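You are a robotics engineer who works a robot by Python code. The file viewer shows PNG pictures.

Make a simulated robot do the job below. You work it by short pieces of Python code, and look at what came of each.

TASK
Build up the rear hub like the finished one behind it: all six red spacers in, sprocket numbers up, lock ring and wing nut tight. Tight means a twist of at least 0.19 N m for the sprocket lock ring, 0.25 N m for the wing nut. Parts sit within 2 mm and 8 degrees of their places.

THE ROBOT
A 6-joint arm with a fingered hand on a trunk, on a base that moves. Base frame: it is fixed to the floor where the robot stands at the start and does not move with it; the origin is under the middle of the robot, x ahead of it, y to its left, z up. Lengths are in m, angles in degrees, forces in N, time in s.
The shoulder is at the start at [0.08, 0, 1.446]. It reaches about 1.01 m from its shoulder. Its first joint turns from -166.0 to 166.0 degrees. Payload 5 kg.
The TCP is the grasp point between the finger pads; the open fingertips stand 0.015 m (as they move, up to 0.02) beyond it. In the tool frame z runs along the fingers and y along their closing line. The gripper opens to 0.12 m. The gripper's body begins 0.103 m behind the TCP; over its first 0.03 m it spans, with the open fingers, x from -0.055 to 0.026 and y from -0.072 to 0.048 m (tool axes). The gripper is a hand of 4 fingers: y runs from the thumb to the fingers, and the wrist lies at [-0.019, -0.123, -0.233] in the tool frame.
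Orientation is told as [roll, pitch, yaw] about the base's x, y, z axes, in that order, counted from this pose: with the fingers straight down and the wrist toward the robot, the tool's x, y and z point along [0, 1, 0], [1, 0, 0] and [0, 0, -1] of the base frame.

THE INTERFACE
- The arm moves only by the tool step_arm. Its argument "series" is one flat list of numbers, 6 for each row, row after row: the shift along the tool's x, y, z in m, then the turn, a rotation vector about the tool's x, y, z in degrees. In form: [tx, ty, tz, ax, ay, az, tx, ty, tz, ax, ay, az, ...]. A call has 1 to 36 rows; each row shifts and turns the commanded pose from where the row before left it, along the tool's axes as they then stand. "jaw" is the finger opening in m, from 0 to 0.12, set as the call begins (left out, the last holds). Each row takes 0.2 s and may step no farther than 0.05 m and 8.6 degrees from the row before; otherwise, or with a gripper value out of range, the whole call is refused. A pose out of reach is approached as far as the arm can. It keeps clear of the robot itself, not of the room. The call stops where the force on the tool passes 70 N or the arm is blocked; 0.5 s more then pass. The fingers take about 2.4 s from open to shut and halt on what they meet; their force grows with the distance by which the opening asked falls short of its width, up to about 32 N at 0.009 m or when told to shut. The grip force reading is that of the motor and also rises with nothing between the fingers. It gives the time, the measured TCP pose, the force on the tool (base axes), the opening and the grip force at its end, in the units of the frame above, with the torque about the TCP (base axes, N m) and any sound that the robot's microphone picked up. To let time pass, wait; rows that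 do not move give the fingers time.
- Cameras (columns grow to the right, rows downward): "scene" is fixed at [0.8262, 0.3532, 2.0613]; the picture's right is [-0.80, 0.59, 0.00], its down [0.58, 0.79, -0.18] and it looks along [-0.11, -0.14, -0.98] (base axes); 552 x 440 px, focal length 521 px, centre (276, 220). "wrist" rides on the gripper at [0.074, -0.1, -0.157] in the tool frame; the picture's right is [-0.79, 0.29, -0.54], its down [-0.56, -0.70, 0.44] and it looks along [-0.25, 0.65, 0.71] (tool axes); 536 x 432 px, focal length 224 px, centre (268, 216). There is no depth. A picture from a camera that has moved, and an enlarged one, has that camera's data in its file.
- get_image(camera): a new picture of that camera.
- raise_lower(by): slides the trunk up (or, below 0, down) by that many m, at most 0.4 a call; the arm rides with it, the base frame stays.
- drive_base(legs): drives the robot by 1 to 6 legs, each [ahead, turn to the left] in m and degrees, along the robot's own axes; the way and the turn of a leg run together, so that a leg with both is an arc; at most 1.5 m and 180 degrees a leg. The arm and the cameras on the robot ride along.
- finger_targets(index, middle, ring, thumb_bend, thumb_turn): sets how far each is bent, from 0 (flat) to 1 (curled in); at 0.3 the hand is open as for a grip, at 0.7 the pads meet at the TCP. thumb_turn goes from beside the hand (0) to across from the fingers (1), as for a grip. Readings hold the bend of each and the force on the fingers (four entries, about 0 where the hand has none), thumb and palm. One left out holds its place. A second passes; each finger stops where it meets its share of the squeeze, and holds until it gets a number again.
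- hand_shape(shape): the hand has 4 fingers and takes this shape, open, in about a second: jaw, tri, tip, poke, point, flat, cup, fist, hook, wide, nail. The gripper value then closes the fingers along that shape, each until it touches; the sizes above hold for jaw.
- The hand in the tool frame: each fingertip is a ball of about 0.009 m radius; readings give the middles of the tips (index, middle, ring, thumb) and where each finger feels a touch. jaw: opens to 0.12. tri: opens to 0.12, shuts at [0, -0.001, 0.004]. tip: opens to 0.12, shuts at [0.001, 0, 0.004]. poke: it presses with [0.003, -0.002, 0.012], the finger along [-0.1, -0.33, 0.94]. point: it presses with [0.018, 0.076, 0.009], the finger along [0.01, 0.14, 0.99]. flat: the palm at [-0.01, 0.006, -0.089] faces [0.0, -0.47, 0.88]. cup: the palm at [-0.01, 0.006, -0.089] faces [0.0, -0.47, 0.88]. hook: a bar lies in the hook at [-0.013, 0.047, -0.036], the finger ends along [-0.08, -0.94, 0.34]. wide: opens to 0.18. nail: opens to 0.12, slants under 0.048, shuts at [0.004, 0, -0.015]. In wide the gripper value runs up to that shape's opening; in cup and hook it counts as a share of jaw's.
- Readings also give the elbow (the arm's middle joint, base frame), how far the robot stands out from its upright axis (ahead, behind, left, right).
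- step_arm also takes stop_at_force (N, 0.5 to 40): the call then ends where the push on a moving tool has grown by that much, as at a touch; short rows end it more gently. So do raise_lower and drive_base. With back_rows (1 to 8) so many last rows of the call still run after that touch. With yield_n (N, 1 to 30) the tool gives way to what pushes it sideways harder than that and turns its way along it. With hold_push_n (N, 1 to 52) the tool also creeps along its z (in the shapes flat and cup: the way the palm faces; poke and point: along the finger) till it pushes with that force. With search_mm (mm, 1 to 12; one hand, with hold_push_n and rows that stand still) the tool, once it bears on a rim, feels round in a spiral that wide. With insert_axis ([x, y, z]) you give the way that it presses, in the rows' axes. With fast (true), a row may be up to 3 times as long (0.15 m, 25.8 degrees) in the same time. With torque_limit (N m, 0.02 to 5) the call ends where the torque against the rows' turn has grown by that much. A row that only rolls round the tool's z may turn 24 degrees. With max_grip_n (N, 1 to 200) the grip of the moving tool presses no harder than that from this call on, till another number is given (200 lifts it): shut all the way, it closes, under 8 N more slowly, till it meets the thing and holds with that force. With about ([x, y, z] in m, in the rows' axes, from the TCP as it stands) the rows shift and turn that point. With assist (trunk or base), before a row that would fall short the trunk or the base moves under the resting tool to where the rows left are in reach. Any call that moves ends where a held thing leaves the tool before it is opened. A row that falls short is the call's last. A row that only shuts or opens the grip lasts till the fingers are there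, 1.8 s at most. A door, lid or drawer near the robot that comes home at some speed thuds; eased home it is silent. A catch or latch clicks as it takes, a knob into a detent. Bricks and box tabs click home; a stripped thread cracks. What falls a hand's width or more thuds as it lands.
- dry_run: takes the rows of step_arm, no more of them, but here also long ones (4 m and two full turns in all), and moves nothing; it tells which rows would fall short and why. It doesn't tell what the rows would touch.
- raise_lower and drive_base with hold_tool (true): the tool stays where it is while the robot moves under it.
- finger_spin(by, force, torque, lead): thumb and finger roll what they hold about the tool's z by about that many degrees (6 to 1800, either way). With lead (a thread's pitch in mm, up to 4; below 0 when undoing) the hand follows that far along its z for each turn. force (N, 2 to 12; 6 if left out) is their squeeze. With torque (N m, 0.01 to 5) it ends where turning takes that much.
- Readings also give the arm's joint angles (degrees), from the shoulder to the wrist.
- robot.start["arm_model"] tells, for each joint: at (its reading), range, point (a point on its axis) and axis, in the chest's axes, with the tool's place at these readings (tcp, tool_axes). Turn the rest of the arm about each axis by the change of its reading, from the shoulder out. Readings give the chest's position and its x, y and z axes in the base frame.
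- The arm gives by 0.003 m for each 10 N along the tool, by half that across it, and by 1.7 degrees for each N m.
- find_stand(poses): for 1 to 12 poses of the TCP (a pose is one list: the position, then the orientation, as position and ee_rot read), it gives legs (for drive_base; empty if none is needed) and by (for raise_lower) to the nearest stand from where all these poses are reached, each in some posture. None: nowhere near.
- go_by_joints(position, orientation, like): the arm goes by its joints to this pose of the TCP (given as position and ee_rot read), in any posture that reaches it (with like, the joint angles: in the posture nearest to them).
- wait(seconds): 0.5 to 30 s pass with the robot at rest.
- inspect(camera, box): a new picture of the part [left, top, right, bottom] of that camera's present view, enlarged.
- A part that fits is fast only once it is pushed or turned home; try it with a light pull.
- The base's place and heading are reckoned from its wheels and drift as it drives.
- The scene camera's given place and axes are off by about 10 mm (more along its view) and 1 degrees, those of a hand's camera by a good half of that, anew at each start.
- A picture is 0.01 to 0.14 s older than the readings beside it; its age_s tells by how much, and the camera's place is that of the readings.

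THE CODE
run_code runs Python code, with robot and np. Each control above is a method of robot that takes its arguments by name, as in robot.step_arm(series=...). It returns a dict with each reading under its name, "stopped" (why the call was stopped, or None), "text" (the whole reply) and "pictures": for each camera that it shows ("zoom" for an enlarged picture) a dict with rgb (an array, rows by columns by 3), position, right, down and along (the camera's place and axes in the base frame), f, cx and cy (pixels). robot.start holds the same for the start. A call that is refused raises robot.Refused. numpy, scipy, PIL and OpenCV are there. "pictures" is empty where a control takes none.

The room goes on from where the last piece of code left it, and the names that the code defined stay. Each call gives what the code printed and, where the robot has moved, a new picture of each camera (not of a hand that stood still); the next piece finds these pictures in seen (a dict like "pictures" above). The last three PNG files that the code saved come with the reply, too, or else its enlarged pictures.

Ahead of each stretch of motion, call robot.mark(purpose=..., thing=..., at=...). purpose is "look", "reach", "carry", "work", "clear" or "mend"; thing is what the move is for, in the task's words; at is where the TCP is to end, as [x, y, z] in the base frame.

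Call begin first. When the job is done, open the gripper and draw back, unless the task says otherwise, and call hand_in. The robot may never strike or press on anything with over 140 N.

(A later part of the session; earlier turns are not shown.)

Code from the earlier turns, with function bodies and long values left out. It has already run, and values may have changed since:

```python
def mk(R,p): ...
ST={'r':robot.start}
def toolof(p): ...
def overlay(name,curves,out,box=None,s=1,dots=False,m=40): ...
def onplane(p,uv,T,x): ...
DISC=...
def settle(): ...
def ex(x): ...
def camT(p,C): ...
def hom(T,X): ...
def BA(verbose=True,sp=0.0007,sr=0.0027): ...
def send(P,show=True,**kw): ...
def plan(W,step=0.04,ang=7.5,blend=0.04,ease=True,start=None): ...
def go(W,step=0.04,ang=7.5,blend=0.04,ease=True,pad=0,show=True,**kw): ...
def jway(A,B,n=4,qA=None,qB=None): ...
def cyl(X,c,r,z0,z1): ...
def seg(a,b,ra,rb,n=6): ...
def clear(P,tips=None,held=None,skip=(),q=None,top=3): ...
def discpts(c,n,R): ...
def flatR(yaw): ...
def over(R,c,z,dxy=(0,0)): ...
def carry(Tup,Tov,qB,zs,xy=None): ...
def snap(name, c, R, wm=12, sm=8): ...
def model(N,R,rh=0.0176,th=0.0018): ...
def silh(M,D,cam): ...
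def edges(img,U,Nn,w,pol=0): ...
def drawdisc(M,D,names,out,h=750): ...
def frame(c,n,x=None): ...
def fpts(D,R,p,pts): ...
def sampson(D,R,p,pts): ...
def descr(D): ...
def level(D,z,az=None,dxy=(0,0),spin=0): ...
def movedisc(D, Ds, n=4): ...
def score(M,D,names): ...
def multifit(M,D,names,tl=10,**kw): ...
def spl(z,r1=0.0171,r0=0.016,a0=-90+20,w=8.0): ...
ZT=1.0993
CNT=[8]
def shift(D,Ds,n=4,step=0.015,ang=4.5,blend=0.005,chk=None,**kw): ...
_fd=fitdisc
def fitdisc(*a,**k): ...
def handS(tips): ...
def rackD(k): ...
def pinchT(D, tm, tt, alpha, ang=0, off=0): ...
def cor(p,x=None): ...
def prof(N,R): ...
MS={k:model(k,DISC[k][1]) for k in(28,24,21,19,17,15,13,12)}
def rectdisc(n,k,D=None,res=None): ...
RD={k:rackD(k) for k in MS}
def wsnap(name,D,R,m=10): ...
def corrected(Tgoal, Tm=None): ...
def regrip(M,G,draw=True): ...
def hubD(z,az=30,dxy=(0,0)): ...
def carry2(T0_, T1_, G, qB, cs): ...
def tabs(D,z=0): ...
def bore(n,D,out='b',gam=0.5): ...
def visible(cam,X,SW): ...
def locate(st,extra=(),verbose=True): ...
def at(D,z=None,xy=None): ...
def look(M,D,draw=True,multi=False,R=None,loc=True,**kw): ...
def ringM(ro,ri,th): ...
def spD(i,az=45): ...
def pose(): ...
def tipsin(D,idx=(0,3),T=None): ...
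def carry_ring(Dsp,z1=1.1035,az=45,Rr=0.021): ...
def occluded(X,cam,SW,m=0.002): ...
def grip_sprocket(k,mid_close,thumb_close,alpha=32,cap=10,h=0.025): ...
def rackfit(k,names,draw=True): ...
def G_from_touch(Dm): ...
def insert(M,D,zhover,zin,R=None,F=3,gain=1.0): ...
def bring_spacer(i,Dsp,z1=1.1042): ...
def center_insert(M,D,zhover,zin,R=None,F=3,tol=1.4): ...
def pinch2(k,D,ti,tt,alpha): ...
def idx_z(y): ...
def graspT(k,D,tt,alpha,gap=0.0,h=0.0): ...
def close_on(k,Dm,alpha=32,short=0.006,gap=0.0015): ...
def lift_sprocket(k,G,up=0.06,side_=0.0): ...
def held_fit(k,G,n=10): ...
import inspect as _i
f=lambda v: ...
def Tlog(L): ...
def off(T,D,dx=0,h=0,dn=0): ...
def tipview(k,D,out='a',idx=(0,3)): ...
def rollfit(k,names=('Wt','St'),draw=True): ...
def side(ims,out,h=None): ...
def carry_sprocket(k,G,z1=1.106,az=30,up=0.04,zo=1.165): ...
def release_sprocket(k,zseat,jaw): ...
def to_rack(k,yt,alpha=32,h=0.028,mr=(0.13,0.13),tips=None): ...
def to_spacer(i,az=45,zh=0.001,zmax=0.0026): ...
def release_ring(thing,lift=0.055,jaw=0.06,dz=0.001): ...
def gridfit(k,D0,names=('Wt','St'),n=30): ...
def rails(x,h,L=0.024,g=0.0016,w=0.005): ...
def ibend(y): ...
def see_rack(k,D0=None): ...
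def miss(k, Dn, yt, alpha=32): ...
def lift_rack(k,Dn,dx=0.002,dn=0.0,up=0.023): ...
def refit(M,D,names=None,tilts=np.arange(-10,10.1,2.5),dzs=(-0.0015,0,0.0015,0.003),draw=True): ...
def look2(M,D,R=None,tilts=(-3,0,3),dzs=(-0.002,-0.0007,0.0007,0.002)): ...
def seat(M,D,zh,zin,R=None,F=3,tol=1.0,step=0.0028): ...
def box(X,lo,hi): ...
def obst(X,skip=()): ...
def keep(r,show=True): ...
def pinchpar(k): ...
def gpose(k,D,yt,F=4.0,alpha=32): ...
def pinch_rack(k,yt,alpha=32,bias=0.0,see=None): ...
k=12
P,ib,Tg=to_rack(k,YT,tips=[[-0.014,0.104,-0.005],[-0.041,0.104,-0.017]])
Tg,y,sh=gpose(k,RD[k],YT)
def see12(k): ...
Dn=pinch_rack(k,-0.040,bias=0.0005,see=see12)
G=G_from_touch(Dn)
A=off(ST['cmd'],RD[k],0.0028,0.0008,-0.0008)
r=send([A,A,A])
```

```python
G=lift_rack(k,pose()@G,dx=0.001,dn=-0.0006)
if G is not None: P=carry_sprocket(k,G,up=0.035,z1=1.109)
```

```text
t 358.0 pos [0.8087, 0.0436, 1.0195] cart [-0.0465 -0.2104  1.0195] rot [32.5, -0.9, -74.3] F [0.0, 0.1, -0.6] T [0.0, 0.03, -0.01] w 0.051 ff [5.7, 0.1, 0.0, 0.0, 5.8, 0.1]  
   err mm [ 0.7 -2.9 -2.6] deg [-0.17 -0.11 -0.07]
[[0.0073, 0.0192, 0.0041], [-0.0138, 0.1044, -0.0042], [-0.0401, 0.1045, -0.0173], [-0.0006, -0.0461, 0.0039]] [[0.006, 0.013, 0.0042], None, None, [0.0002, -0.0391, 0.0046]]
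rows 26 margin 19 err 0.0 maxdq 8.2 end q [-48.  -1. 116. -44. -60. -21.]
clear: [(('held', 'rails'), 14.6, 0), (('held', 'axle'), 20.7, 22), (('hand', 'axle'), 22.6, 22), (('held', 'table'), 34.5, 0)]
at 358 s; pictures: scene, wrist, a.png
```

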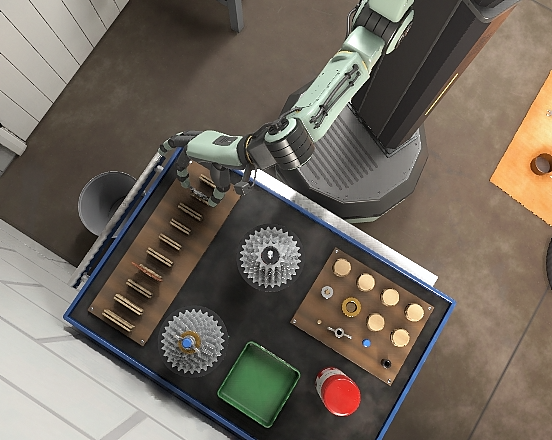

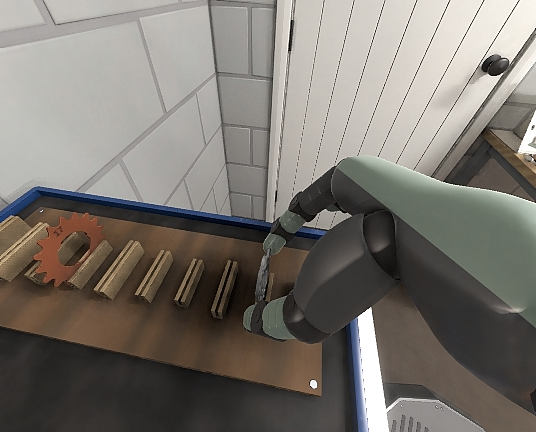

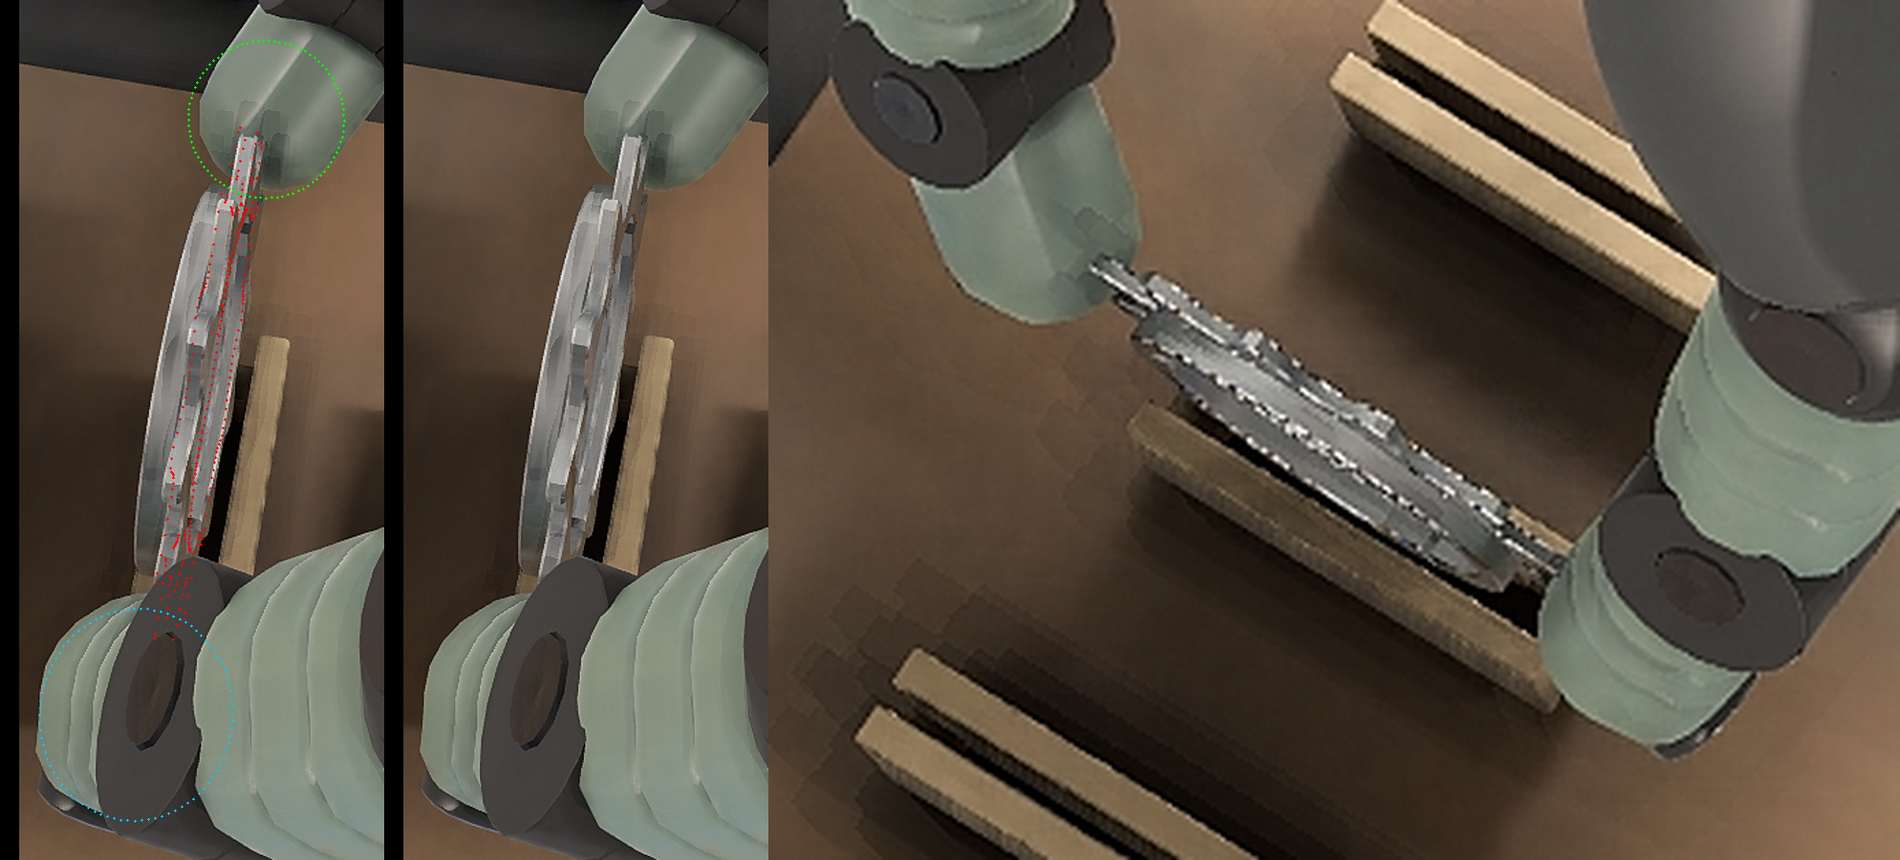

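```python
r=send(P[:-3]);print(r['fingertips'],r['touch'])
if not r['stopped']:
    D=look(MS[k],pose()@G,multi=True,draw=False);D=refit(MS[k],D,tilts=(-5,-2.5,0,2.5,5));tipsin(D,T=pose());bore('S%d'%CNT[0],D)
```

```text
t 363.0 pos [0.7751, 0.2603, 1.1654] cart [0.0068 0.0023 1.1654] rot [-54.8, -9.6, 50.7] F [0.0, 0.9, -0.2] T [-0.01, 0.0, -0.06] w 0.051 ff [5.8, 0.1, 0.1, 0.0, 5.8, 0.0]  
   err mm [-0.3  0.1 -0.9] deg [-0.04 -0.21  0.32]
[[0.0073, 0.0192, 0.0041], [-0.0138, 0.1044, -0.0042], [-0.0401, 0.1045, -0.0173], [-0.0006, -0.0461, 0.0039]] [[0.0061, 0.0129, 0.0038], None, None, [-0.0006, -0.0391, 0.0048]]
locate ['b4', 'hL'] res 0.3 d mm [-0.09 -0.33  0.09]
at [  -2.07   -6.88 1155.8 ] tilt [-2.29 -4.36] az 31.59 inl [(189, 0.49), (239, 0.85)] woff [ 0.02  0.34 -0.04] bias [-0.22 -0.03 -0.13  0.18]
scores [1.55, 1.55, 1.55, 1.54, 1.54]
at [  -1.81   -6.66 1159.02] tilt [ 0.77 -6.42] az 31.37 inl [(171, 0.71), (237, 0.89)] woff [ 0.01 -0.12  0.  ] bias [-0.2  -0.04  0.03 -0.02]
tips [[32.0, 2.3, -0.4], [-33.7, 2.0, -1.7]] touch [[25.6, 2.3, -0.1], [-26.8, 0.9, -1.3]] grip 5.8
at 363 s; pictures: scene, wrist, a.png, b.png
```

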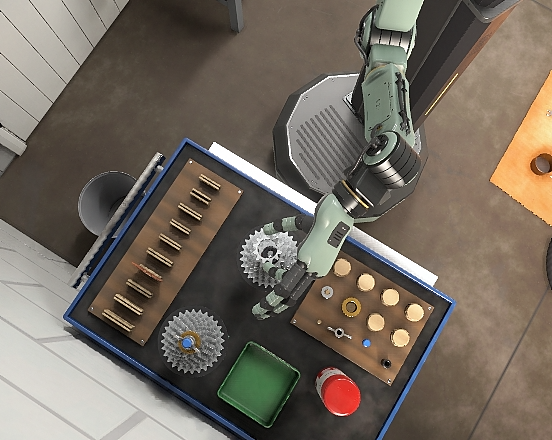

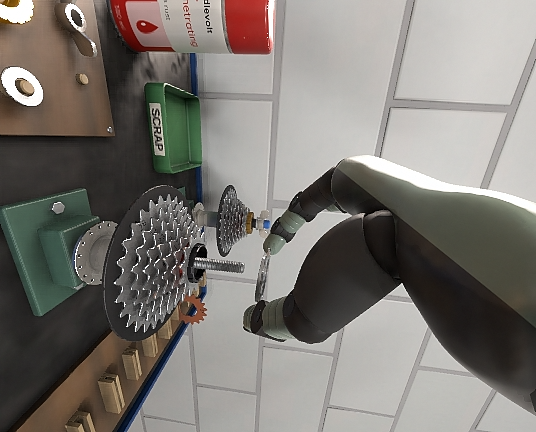

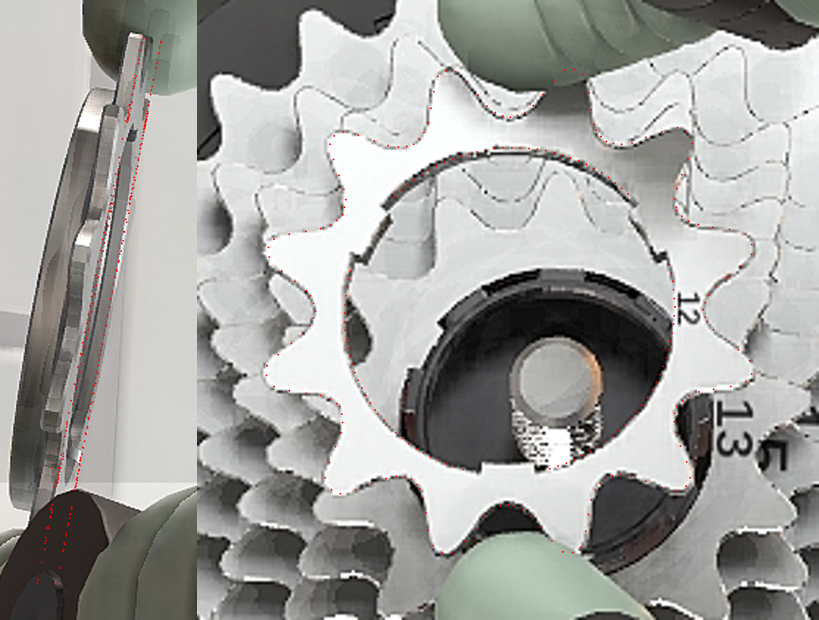

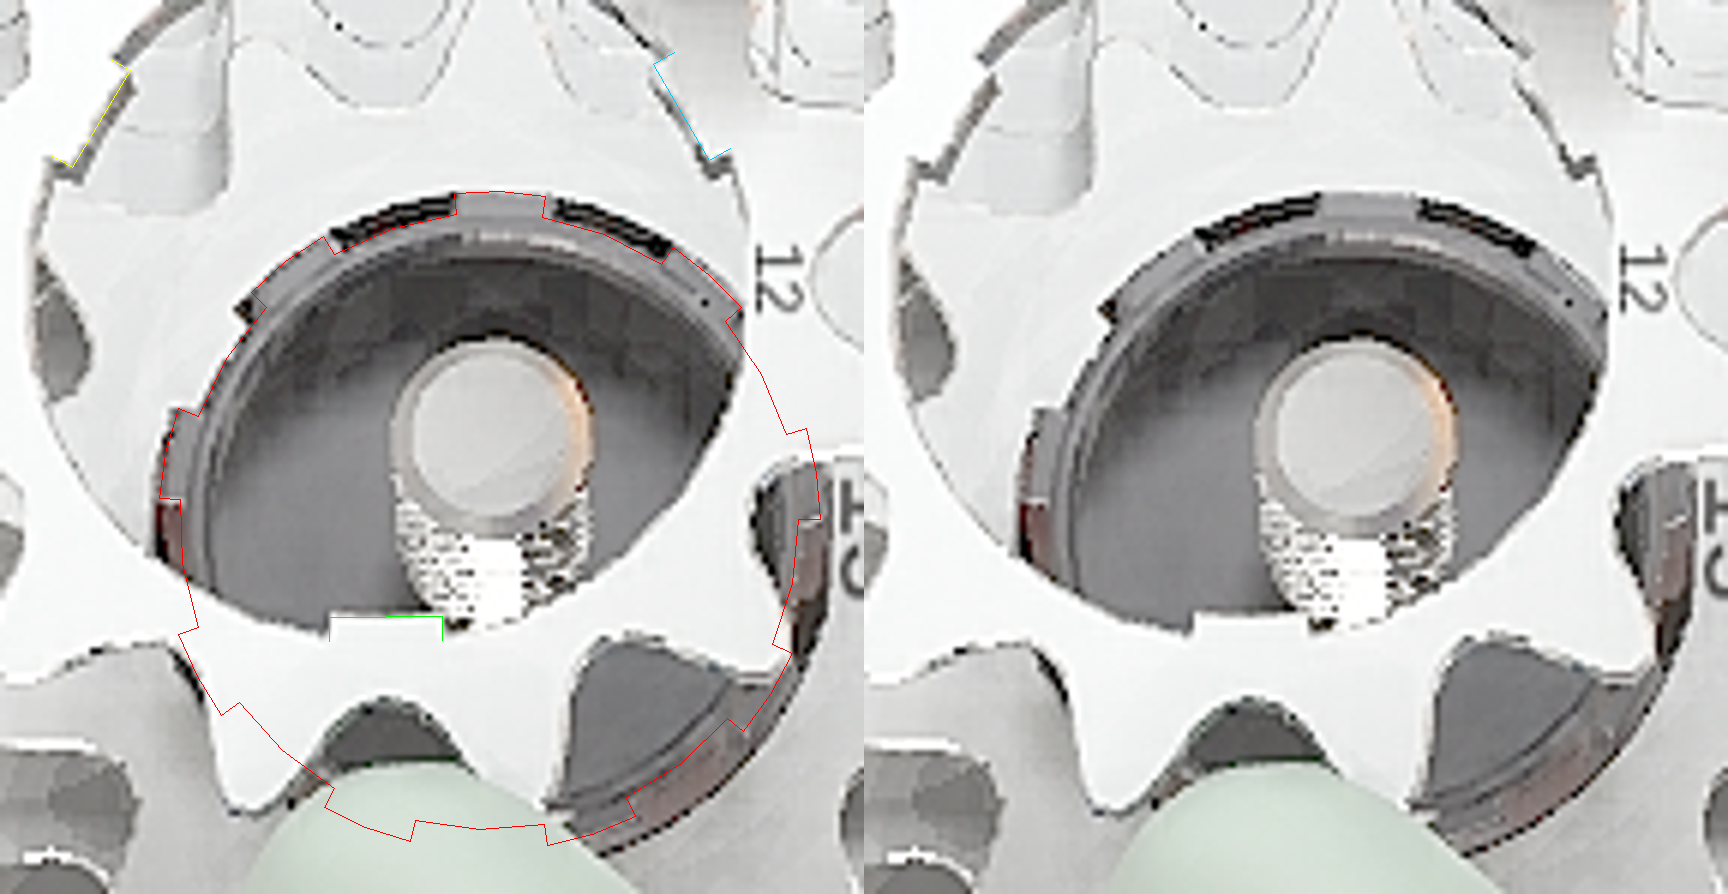

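```python
_silh0=silh
def silh(M,D,cam):
    if 'zlo' not in M: return _silh0(M,D,cam)
    P=np.c_[M['P'],np.zeros(len(M['P']))];n=np.c_[M['n'],np.zeros(len(P))]
    c=hom(np.linalg.inv(D),cam['position']);fac=((c-P)*n).sum(1)>0
    P[:,2]=np.where(fac==(c[2]>0),M['zlo'],M['zhi']);el=np.degrees(np.arctan2(abs(c[2]),np.hypot(c[0],c[1])))
    keepm=M['use'](P,n,c,fac,el);return P[keepm],n[keepm]
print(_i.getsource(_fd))
def m12(Rc=0.021,zc=-0.0039):
    M=dict(model(12,DISC[12][1]));t=np.linspace(0,2*np.pi,160,endpoint=False);H=np.c_[np.cos(t),np.sin(t)];n0=len(M['P']);hole=M['hole']
    M['P']=np.vstack([M['P'],H*Rc]);M['n']=np.vstack([M['n'],H]);col=np.r_[np.zeros(n0,bool),np.ones(len(H),bool)];hole=np.r_[hole,np.zeros(len(H),bool)];M['hole']=hole
    M['zlo']=np.where(col|hole,zc,-0.0009);M['zhi']=np.full(len(col),0.0009)
    M['use']=lambda P,n,c,fac,el:(~col if el>45 else (col&fac)|(~col&~hole))
    return M
MS12_0=MS[12];MS[12]=m12()
D=refit(MS[12],D@ex([0,0,-0.001,0,0,0]),tilts=(-2,0,2,4,6,8),dzs=(-0.001,0,0.001));tipsin(D,T=pose());drawdisc(MS[12],D,['W%d'%CNT[0]],'b',h=1100)
```

```text
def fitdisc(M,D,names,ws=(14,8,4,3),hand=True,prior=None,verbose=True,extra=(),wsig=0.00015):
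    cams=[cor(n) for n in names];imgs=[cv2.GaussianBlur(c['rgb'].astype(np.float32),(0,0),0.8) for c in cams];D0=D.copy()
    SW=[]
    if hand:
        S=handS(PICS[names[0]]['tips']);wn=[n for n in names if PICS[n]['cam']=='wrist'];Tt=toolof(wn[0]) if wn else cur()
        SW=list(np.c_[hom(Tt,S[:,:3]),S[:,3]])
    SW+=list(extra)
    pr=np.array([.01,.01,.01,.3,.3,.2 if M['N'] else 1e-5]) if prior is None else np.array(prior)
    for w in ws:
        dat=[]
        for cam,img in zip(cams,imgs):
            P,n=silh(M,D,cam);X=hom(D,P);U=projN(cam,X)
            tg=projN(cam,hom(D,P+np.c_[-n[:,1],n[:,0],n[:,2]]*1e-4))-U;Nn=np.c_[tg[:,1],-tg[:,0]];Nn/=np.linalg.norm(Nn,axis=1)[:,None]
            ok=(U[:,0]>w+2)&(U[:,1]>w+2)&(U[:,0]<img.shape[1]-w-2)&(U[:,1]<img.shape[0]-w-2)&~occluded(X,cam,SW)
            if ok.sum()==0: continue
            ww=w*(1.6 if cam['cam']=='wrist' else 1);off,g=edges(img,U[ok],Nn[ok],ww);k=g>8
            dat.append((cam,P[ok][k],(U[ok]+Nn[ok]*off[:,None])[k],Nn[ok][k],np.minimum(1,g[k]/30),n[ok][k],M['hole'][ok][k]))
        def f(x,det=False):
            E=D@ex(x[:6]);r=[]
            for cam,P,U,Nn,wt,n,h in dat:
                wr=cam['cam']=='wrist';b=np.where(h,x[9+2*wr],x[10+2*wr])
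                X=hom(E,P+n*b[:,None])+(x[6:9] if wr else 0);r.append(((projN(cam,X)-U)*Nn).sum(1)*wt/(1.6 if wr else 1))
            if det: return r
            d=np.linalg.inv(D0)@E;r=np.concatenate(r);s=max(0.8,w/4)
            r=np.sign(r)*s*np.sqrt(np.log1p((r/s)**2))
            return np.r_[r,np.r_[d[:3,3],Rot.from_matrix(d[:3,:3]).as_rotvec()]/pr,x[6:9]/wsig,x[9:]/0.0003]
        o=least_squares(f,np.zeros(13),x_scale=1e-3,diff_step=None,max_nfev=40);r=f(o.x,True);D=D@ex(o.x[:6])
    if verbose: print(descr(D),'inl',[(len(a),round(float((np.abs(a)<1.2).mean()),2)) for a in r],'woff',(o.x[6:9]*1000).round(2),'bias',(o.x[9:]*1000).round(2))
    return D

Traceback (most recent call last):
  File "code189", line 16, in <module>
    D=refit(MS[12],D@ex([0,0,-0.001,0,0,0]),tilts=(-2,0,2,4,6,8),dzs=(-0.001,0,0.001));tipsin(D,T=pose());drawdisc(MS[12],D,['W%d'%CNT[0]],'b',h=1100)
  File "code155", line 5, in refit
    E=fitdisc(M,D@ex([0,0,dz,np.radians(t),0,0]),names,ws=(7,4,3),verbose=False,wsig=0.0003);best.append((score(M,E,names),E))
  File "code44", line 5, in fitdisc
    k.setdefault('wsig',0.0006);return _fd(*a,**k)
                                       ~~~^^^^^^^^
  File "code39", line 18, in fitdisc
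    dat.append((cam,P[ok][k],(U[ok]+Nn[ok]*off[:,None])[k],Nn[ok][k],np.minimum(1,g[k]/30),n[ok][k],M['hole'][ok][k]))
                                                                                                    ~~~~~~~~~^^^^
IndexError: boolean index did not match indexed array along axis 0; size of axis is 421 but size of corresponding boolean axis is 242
at 363 s; pictures: none, as the robot has not moved
```

```python
def silh(M,D,cam):
    if 'zlo' not in M: return _silh0(M,D,cam)
    P=np.c_[M['P'],np.zeros(len(M['P']))];n=np.c_[M['n'],np.zeros(len(P))]
    c=hom(np.linalg.inv(D),cam['position']);fac=((c-P)*n).sum(1)>0
    P[:,2]=np.where(fac==(c[2]>0),M['zlo'],M['zhi']);el=np.degrees(np.arctan2(abs(c[2]),np.hypot(c[0],c[1])))
    keepm=M['use'](P,n,c,fac,el);M.setdefault('hole0',M['hole']);M['hole']=M['hole0'][keepm];return P[keepm],n[keepm]
MS[12]=m12()
D=refit(MS[12],D@ex([0,0,-0.001,0,0,0]),tilts=(-2,0,2,4,6,8),dzs=(-0.001,0,0.001));tipsin(D,T=pose());drawdisc(MS[12],D,['W%d'%CNT[0]],'b',h=1100)
```

```text
scores [1.58, 1.58, 1.56, 1.56, 1.55]
at [  -1.76   -6.67 1158.02] tilt [-1.17 -4.55] az 31.54 inl [(169, 0.8), (237, 0.88)] woff [-0.04 -0.23  0.02] bias [-0.06 -0.07 -0.    0.16]
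tips [[32.1, 2.3, 0.3], [-33.7, 2.3, -0.2]] touch [[25.7, 2.3, 0.8], [-26.8, 1.1, 0.1]] grip 5.8
at 363 s; pictures: a.png, b.png
```

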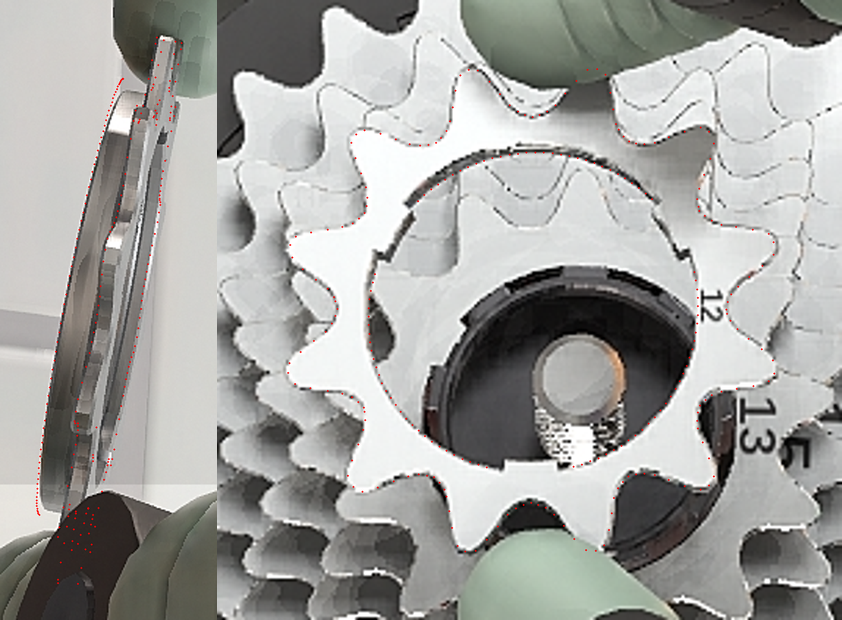

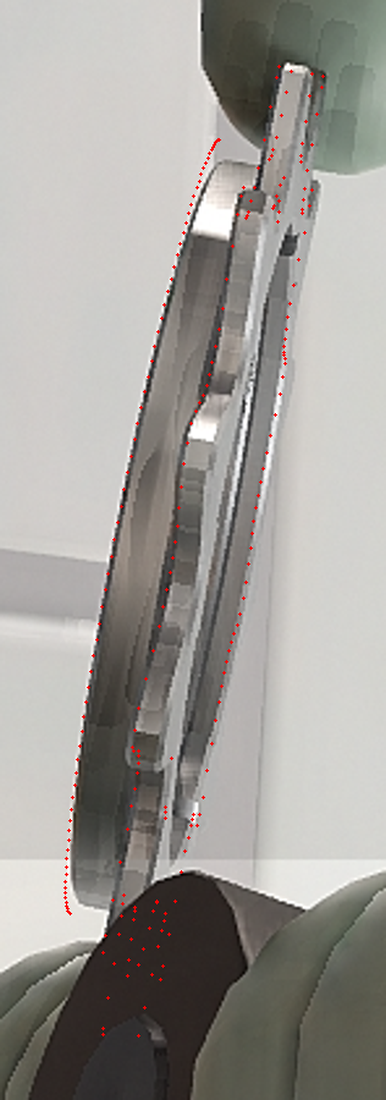

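```python
MS[12]=m12(0.020,-0.00375)
D=refit(MS[12],D,tilts=(-2,-1,0,1),dzs=(-0.0005,0,0.0005),draw=False)
D=shift(D,[hubD(1.146),hubD(1.1068)],ang=5.5);D=look2(MS[k],D,tilts=(-3,-1.5,0,1.5,3));tipsin(D,T=pose());drawdisc(MS[12],D,['W%d'%CNT[0]],'b',h=1100)
```

```text
scores [1.62, 1.61, 1.61, 1.61, 1.61]
at [  -1.76   -6.68 1157.89] tilt [-1.5  -4.41] az 31.55 inl [(174, 0.73), (237, 0.86)] woff [-0.07 -0.25  0.03] bias [-0.05 -0.07  0.    0.05]
t 364.5 pos [0.7766, 0.2668, 1.1133] cart [0.0107 0.0077 1.1133] rot [-57.6, -6.2, 49.2] F [0.1, 1.1, 0.2] T [0.0, -0.01, -0.01] w 0.051 ff [5.9, 0.0, 0.1, 0.1, 5.8, 0.0]  
   err mm [ 1.4 -1.5 -1. ] deg [0.34 0.   0.08]
scores [1.63, 1.61, 1.61, 1.61, 1.61]
at [   1.11   -1.21 1106.24] tilt [ 3.23 -3.39] az 29.86 inl [(157, 0.75), (238, 0.89)] woff [ 0.02  0.13 -0.02] bias [-0.19  0.03 -0.    0.04]
tips [[31.2, 2.4, 1.6], [-34.5, 2.4, -0.0]] touch [[25.7, 1.9, 2.5], [-27.4, 2.4, 0.8]] grip 5.9
at 365 s; pictures: scene, wrist, a.png, b.png
```

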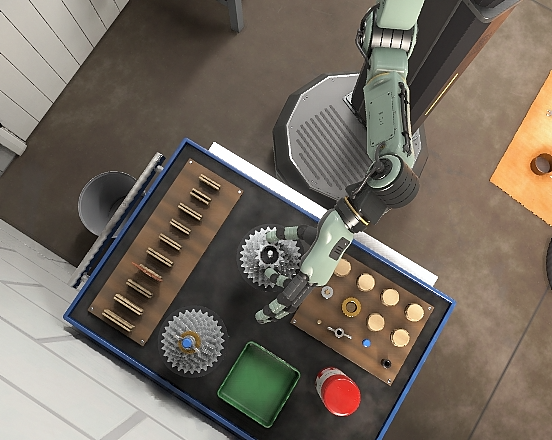

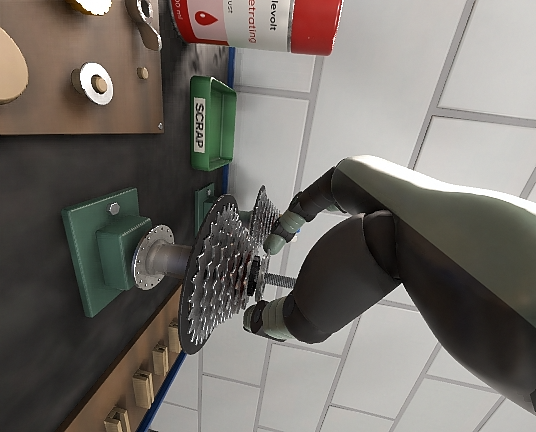

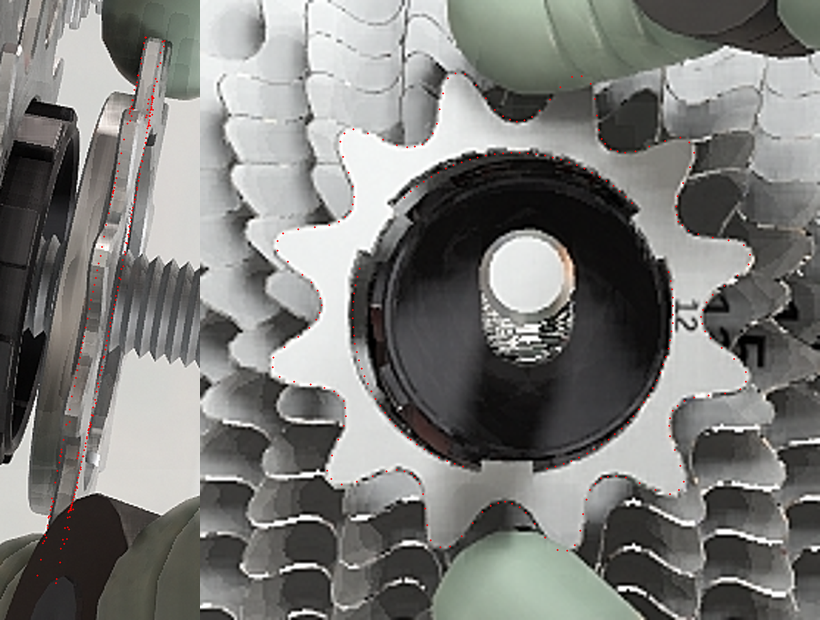

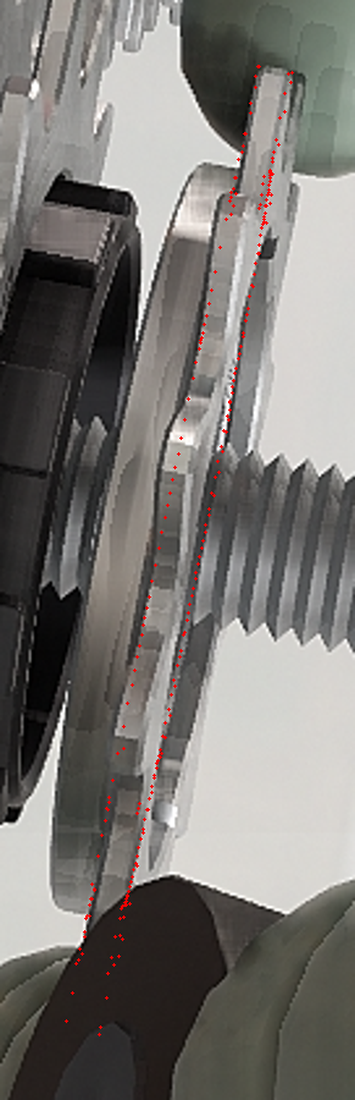

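```python
names=['W%d'%CNT[0],'S%d'%CNT[0]];ims=[];cand=[]
for t in(-2,-1,0):
    E=hubD(1.1058,30,(0.001,-0.0012))@ex([0,0,0,np.radians(t),0,0])
    E=fitdisc(MS[12],E,names,ws=(8,5,3),wsig=0.0003,prior=[.003,.003,.002,.0005,.02,.05]);cand.append(E);print(score(MS[12],E,names))
    P_,_=silh(MS[12],E,cor(names[0]));ims.append(overlay(names[0],[hom(E,P_)],None,s='fit',dots=True,m=25))
side(ims,'a',h=1100)
```

```text
at [   0.96   -1.25 1105.66] tilt [-1.42  1.5 ] az 30.34 inl [(142, 0.52), (237, 0.91)] woff [ 0.    0.06 -0.01] bias [-0.25 -0.01  0.    0.32]
1.4147610657648946
at [   0.92   -1.28 1105.14] tilt [-0.64  0.77] az 30.19 inl [(146, 0.53), (237, 0.91)] woff [ 0.   -0.19 -0.  ] bias [-0.24  0.    0.    0.05]
1.4514965055994766
at [   1.08   -1.22 1106.25] tilt [2.19 1.27] az 30.13 inl [(151, 0.58), (237, 0.94)] woff [-0.07 -0.31  0.04] bias [-0.13 -0.01  0.   -0.14]
1.4341973021710195
at 365 s; pictures: a.png
```

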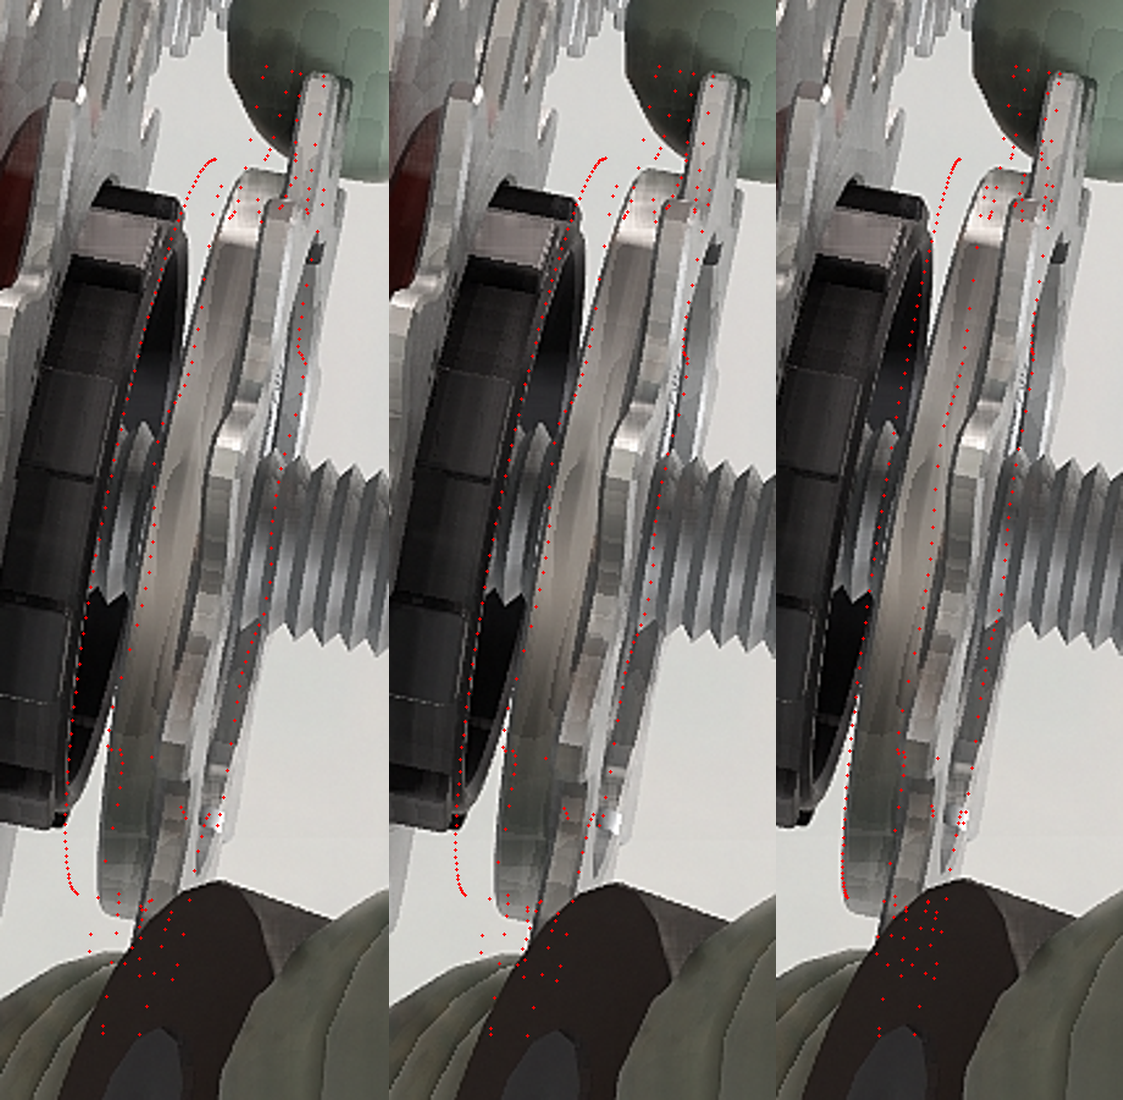

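```python
ims=[];cand=[]
for t in(-2,-1,0):
    E=hubD(1.1077,30,(0.001,-0.0012))@ex([0,0,0,np.radians(t),0,0])
    E=fitdisc(MS[12],E,names,ws=(6,4,3),wsig=0.0003,prior=[.003,.003,.002,.0005,.02,.05]);cand.append(E);print(score(MS[12],E,names))
    P_,_=silh(MS[12],E,cor(names[0]));ims.append(overlay(names[0],[hom(E,P_),spl(ZT)],None,s='fit',dots=True,m=25))
side(ims,'a',h=1100);tipsin(cand[1],T=pose())
```

```text
at [   1.15   -1.14 1107.76] tilt [-0.96  1.74] az 30.28 inl [(151, 0.51), (237, 0.94)] woff [-0.13 -0.43  0.05] bias [-0.21 -0.04 -0.    0.06]
1.4189288120544996
at [   1.12   -1.16 1107.35] tilt [-0.69  0.73] az 30.19 inl [(165, 0.61), (237, 0.93)] woff [-0.16 -0.61  0.06] bias [-0.22 -0.03 -0.    0.04]
1.5024626729649573
at [   1.12   -1.16 1107.22] tilt [-0.33 -0.2 ] az 30.17 inl [(166, 0.69), (237, 0.9)] woff [-0.08 -0.33  0.02] bias [-0.22 -0.03  0.   -0.06]
1.5764754917564985
tips [[31.3, 2.0, -0.1], [-34.5, 2.5, -0.1]] touch [[25.8, 1.5, 0.9], [-27.4, 2.4, 0.6]] grip 5.9
at 365 s; pictures: a.png
```

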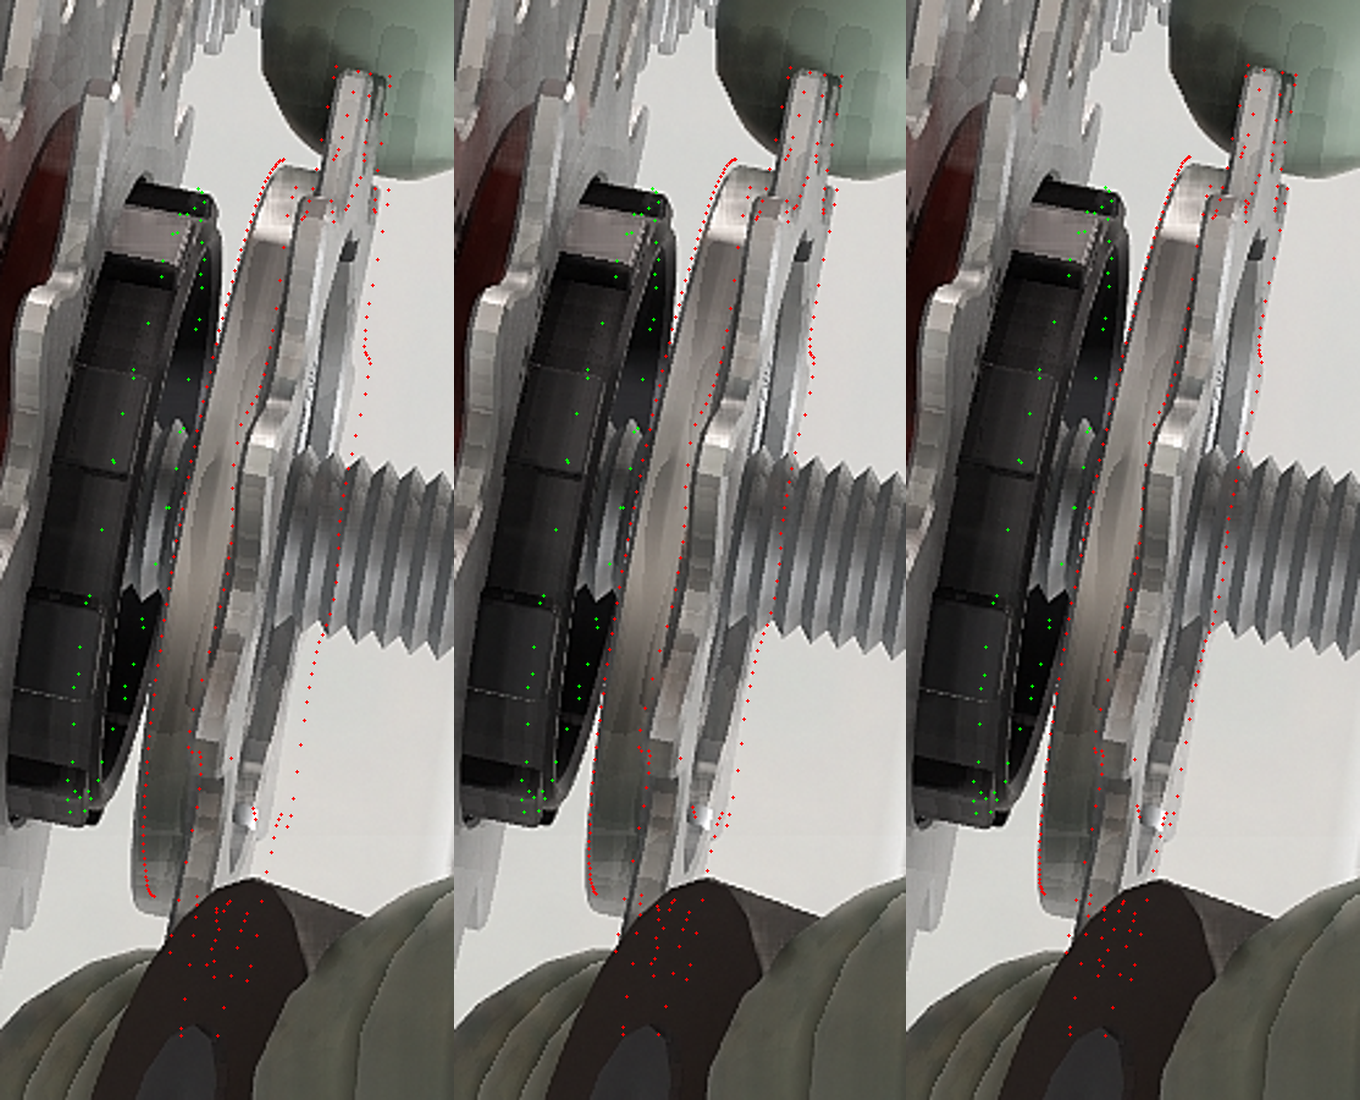

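```python
def look12(D):
    CNT[0]+=1;n=str(CNT[0]);snap(n,D[:3,3],0.03);locate('W'+n,verbose=False)
    D=fitdisc(MS[12],D,['S'+n],ws=(16,10,5,3),prior=[.003,.003,1e-5,1e-4,1e-4,.05])
    P_,_=silh(MS[12],D,cor('W'+n));a=overlay('W'+n,[hom(D,P_),spl(ZT)],None,s='fit',dots=True,m=25)
    P_,_=silh(MS[12],D,cor('S'+n));b=overlay('S'+n,[hom(D,P_)],None,s='fit',dots=True,m=25);side([a,b],'a',h=800);bore('S'+n,D);return D
D=at(cand[2],1.1064,(0.00102,-0.00125))
D=shift(D,at(D,1.1047,(0.0001,-0.0001)),step=0.003,ang=1,stop_at_force=2.5);D=look12(D)
```

```text
t 365.6 pos [0.7741, 0.2674, 1.1113] cart [0.0087 0.0092 1.1113] rot [-57.6, -6.2, 49.2] F [0.9, 1.1, -0.7] T [-0.01, 0.01, -0.03] w 0.051 ff [5.8, 0.0, 0.0, 0.1, 5.7, 0.0]  
   err mm [ 0.3 -1.1 -1.3] deg [0.34 0.   0.08]
at [  -0.06    0.35 1104.7 ] tilt [-0.33 -0.2 ] az 30.24 inl [(240, 0.91)] woff [ 0.  0. -0.] bias [-0.22  0.01  0.    0.  ]
at 366 s; pictures: scene, wrist, a.png, b.png
```

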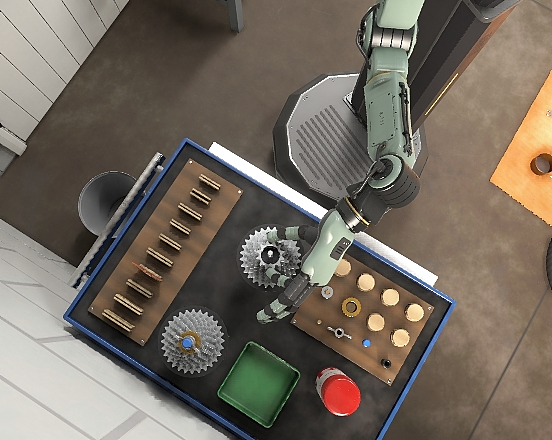

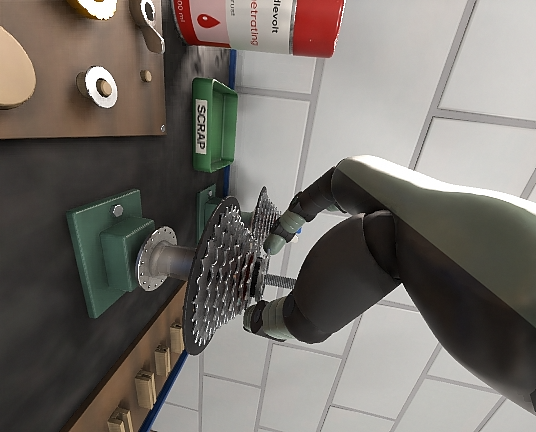

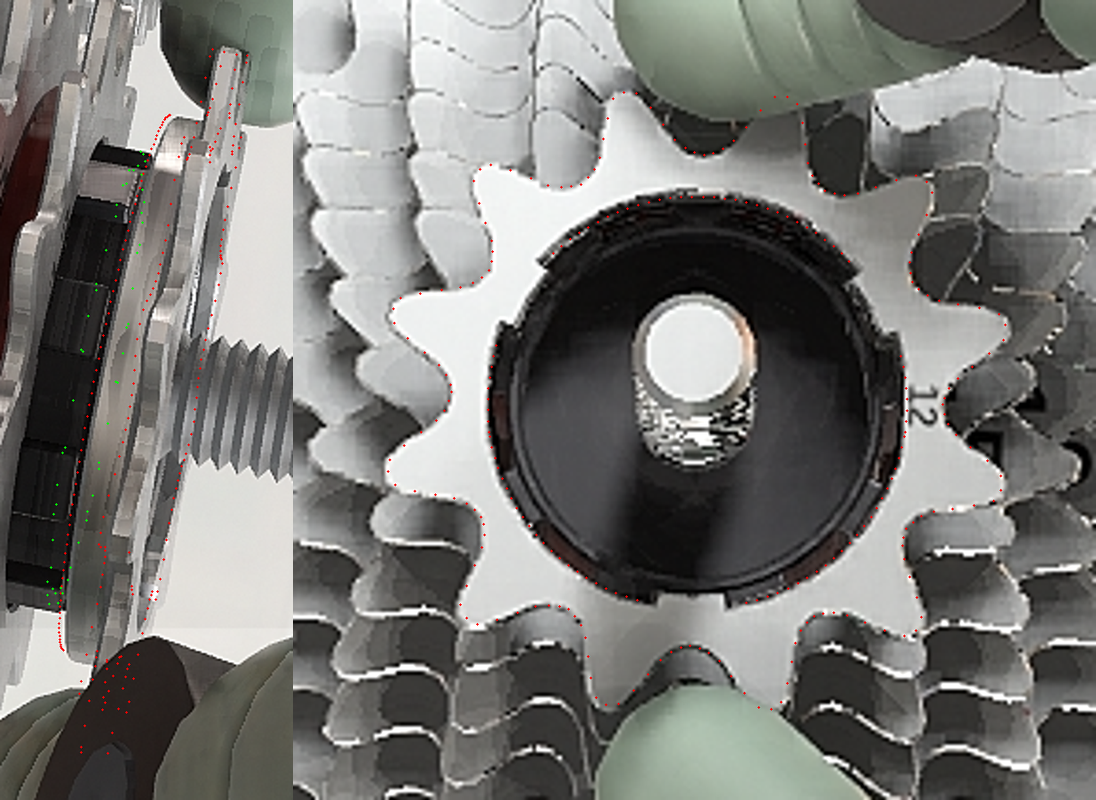

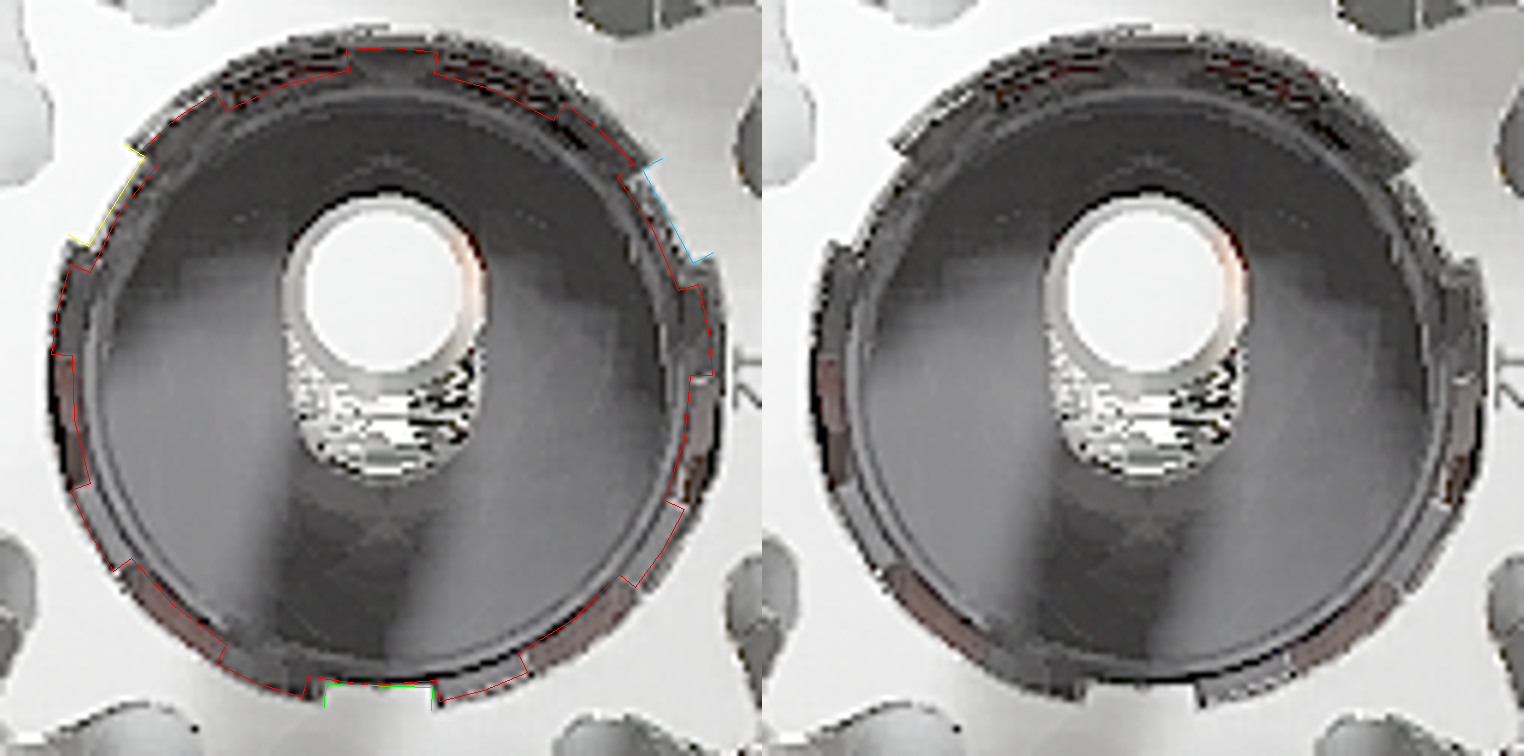

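```python
D=shift(D,at(D,1.1018,(0.0,0.0001)),step=0.0014,ang=1,stop_at_force=3);print(ST['r']['touch']);D=look12(D)
```

```text
t 366.7 pos [0.7744, 0.2673, 1.11] cart [0.0089 0.009  1.11  ] rot [-57.6, -6.3, 49.2] F [-0.4, 0.3, 1.5] T [0.02, 0.0, 0.02] w 0.051 ff [5.7, 0.0, 0.0, 0.0, 5.9, 0.0]  
   err mm [ 0.4 -1.1  0.3] deg [ 0.39 -0.09  0.08]
[[0.0061, 0.0119, 0.004], None, None, [-0.0001, -0.0387, 0.0041]]
at [  -0.93    0.06 1101.79] tilt [-0.33 -0.2 ] az 30.18 inl [(238, 0.89)] woff [ 0.  0. -0.] bias [-0.24  0.04  0.    0.  ]
at 367 s; pictures: scene, wrist, a.png, b.png
```

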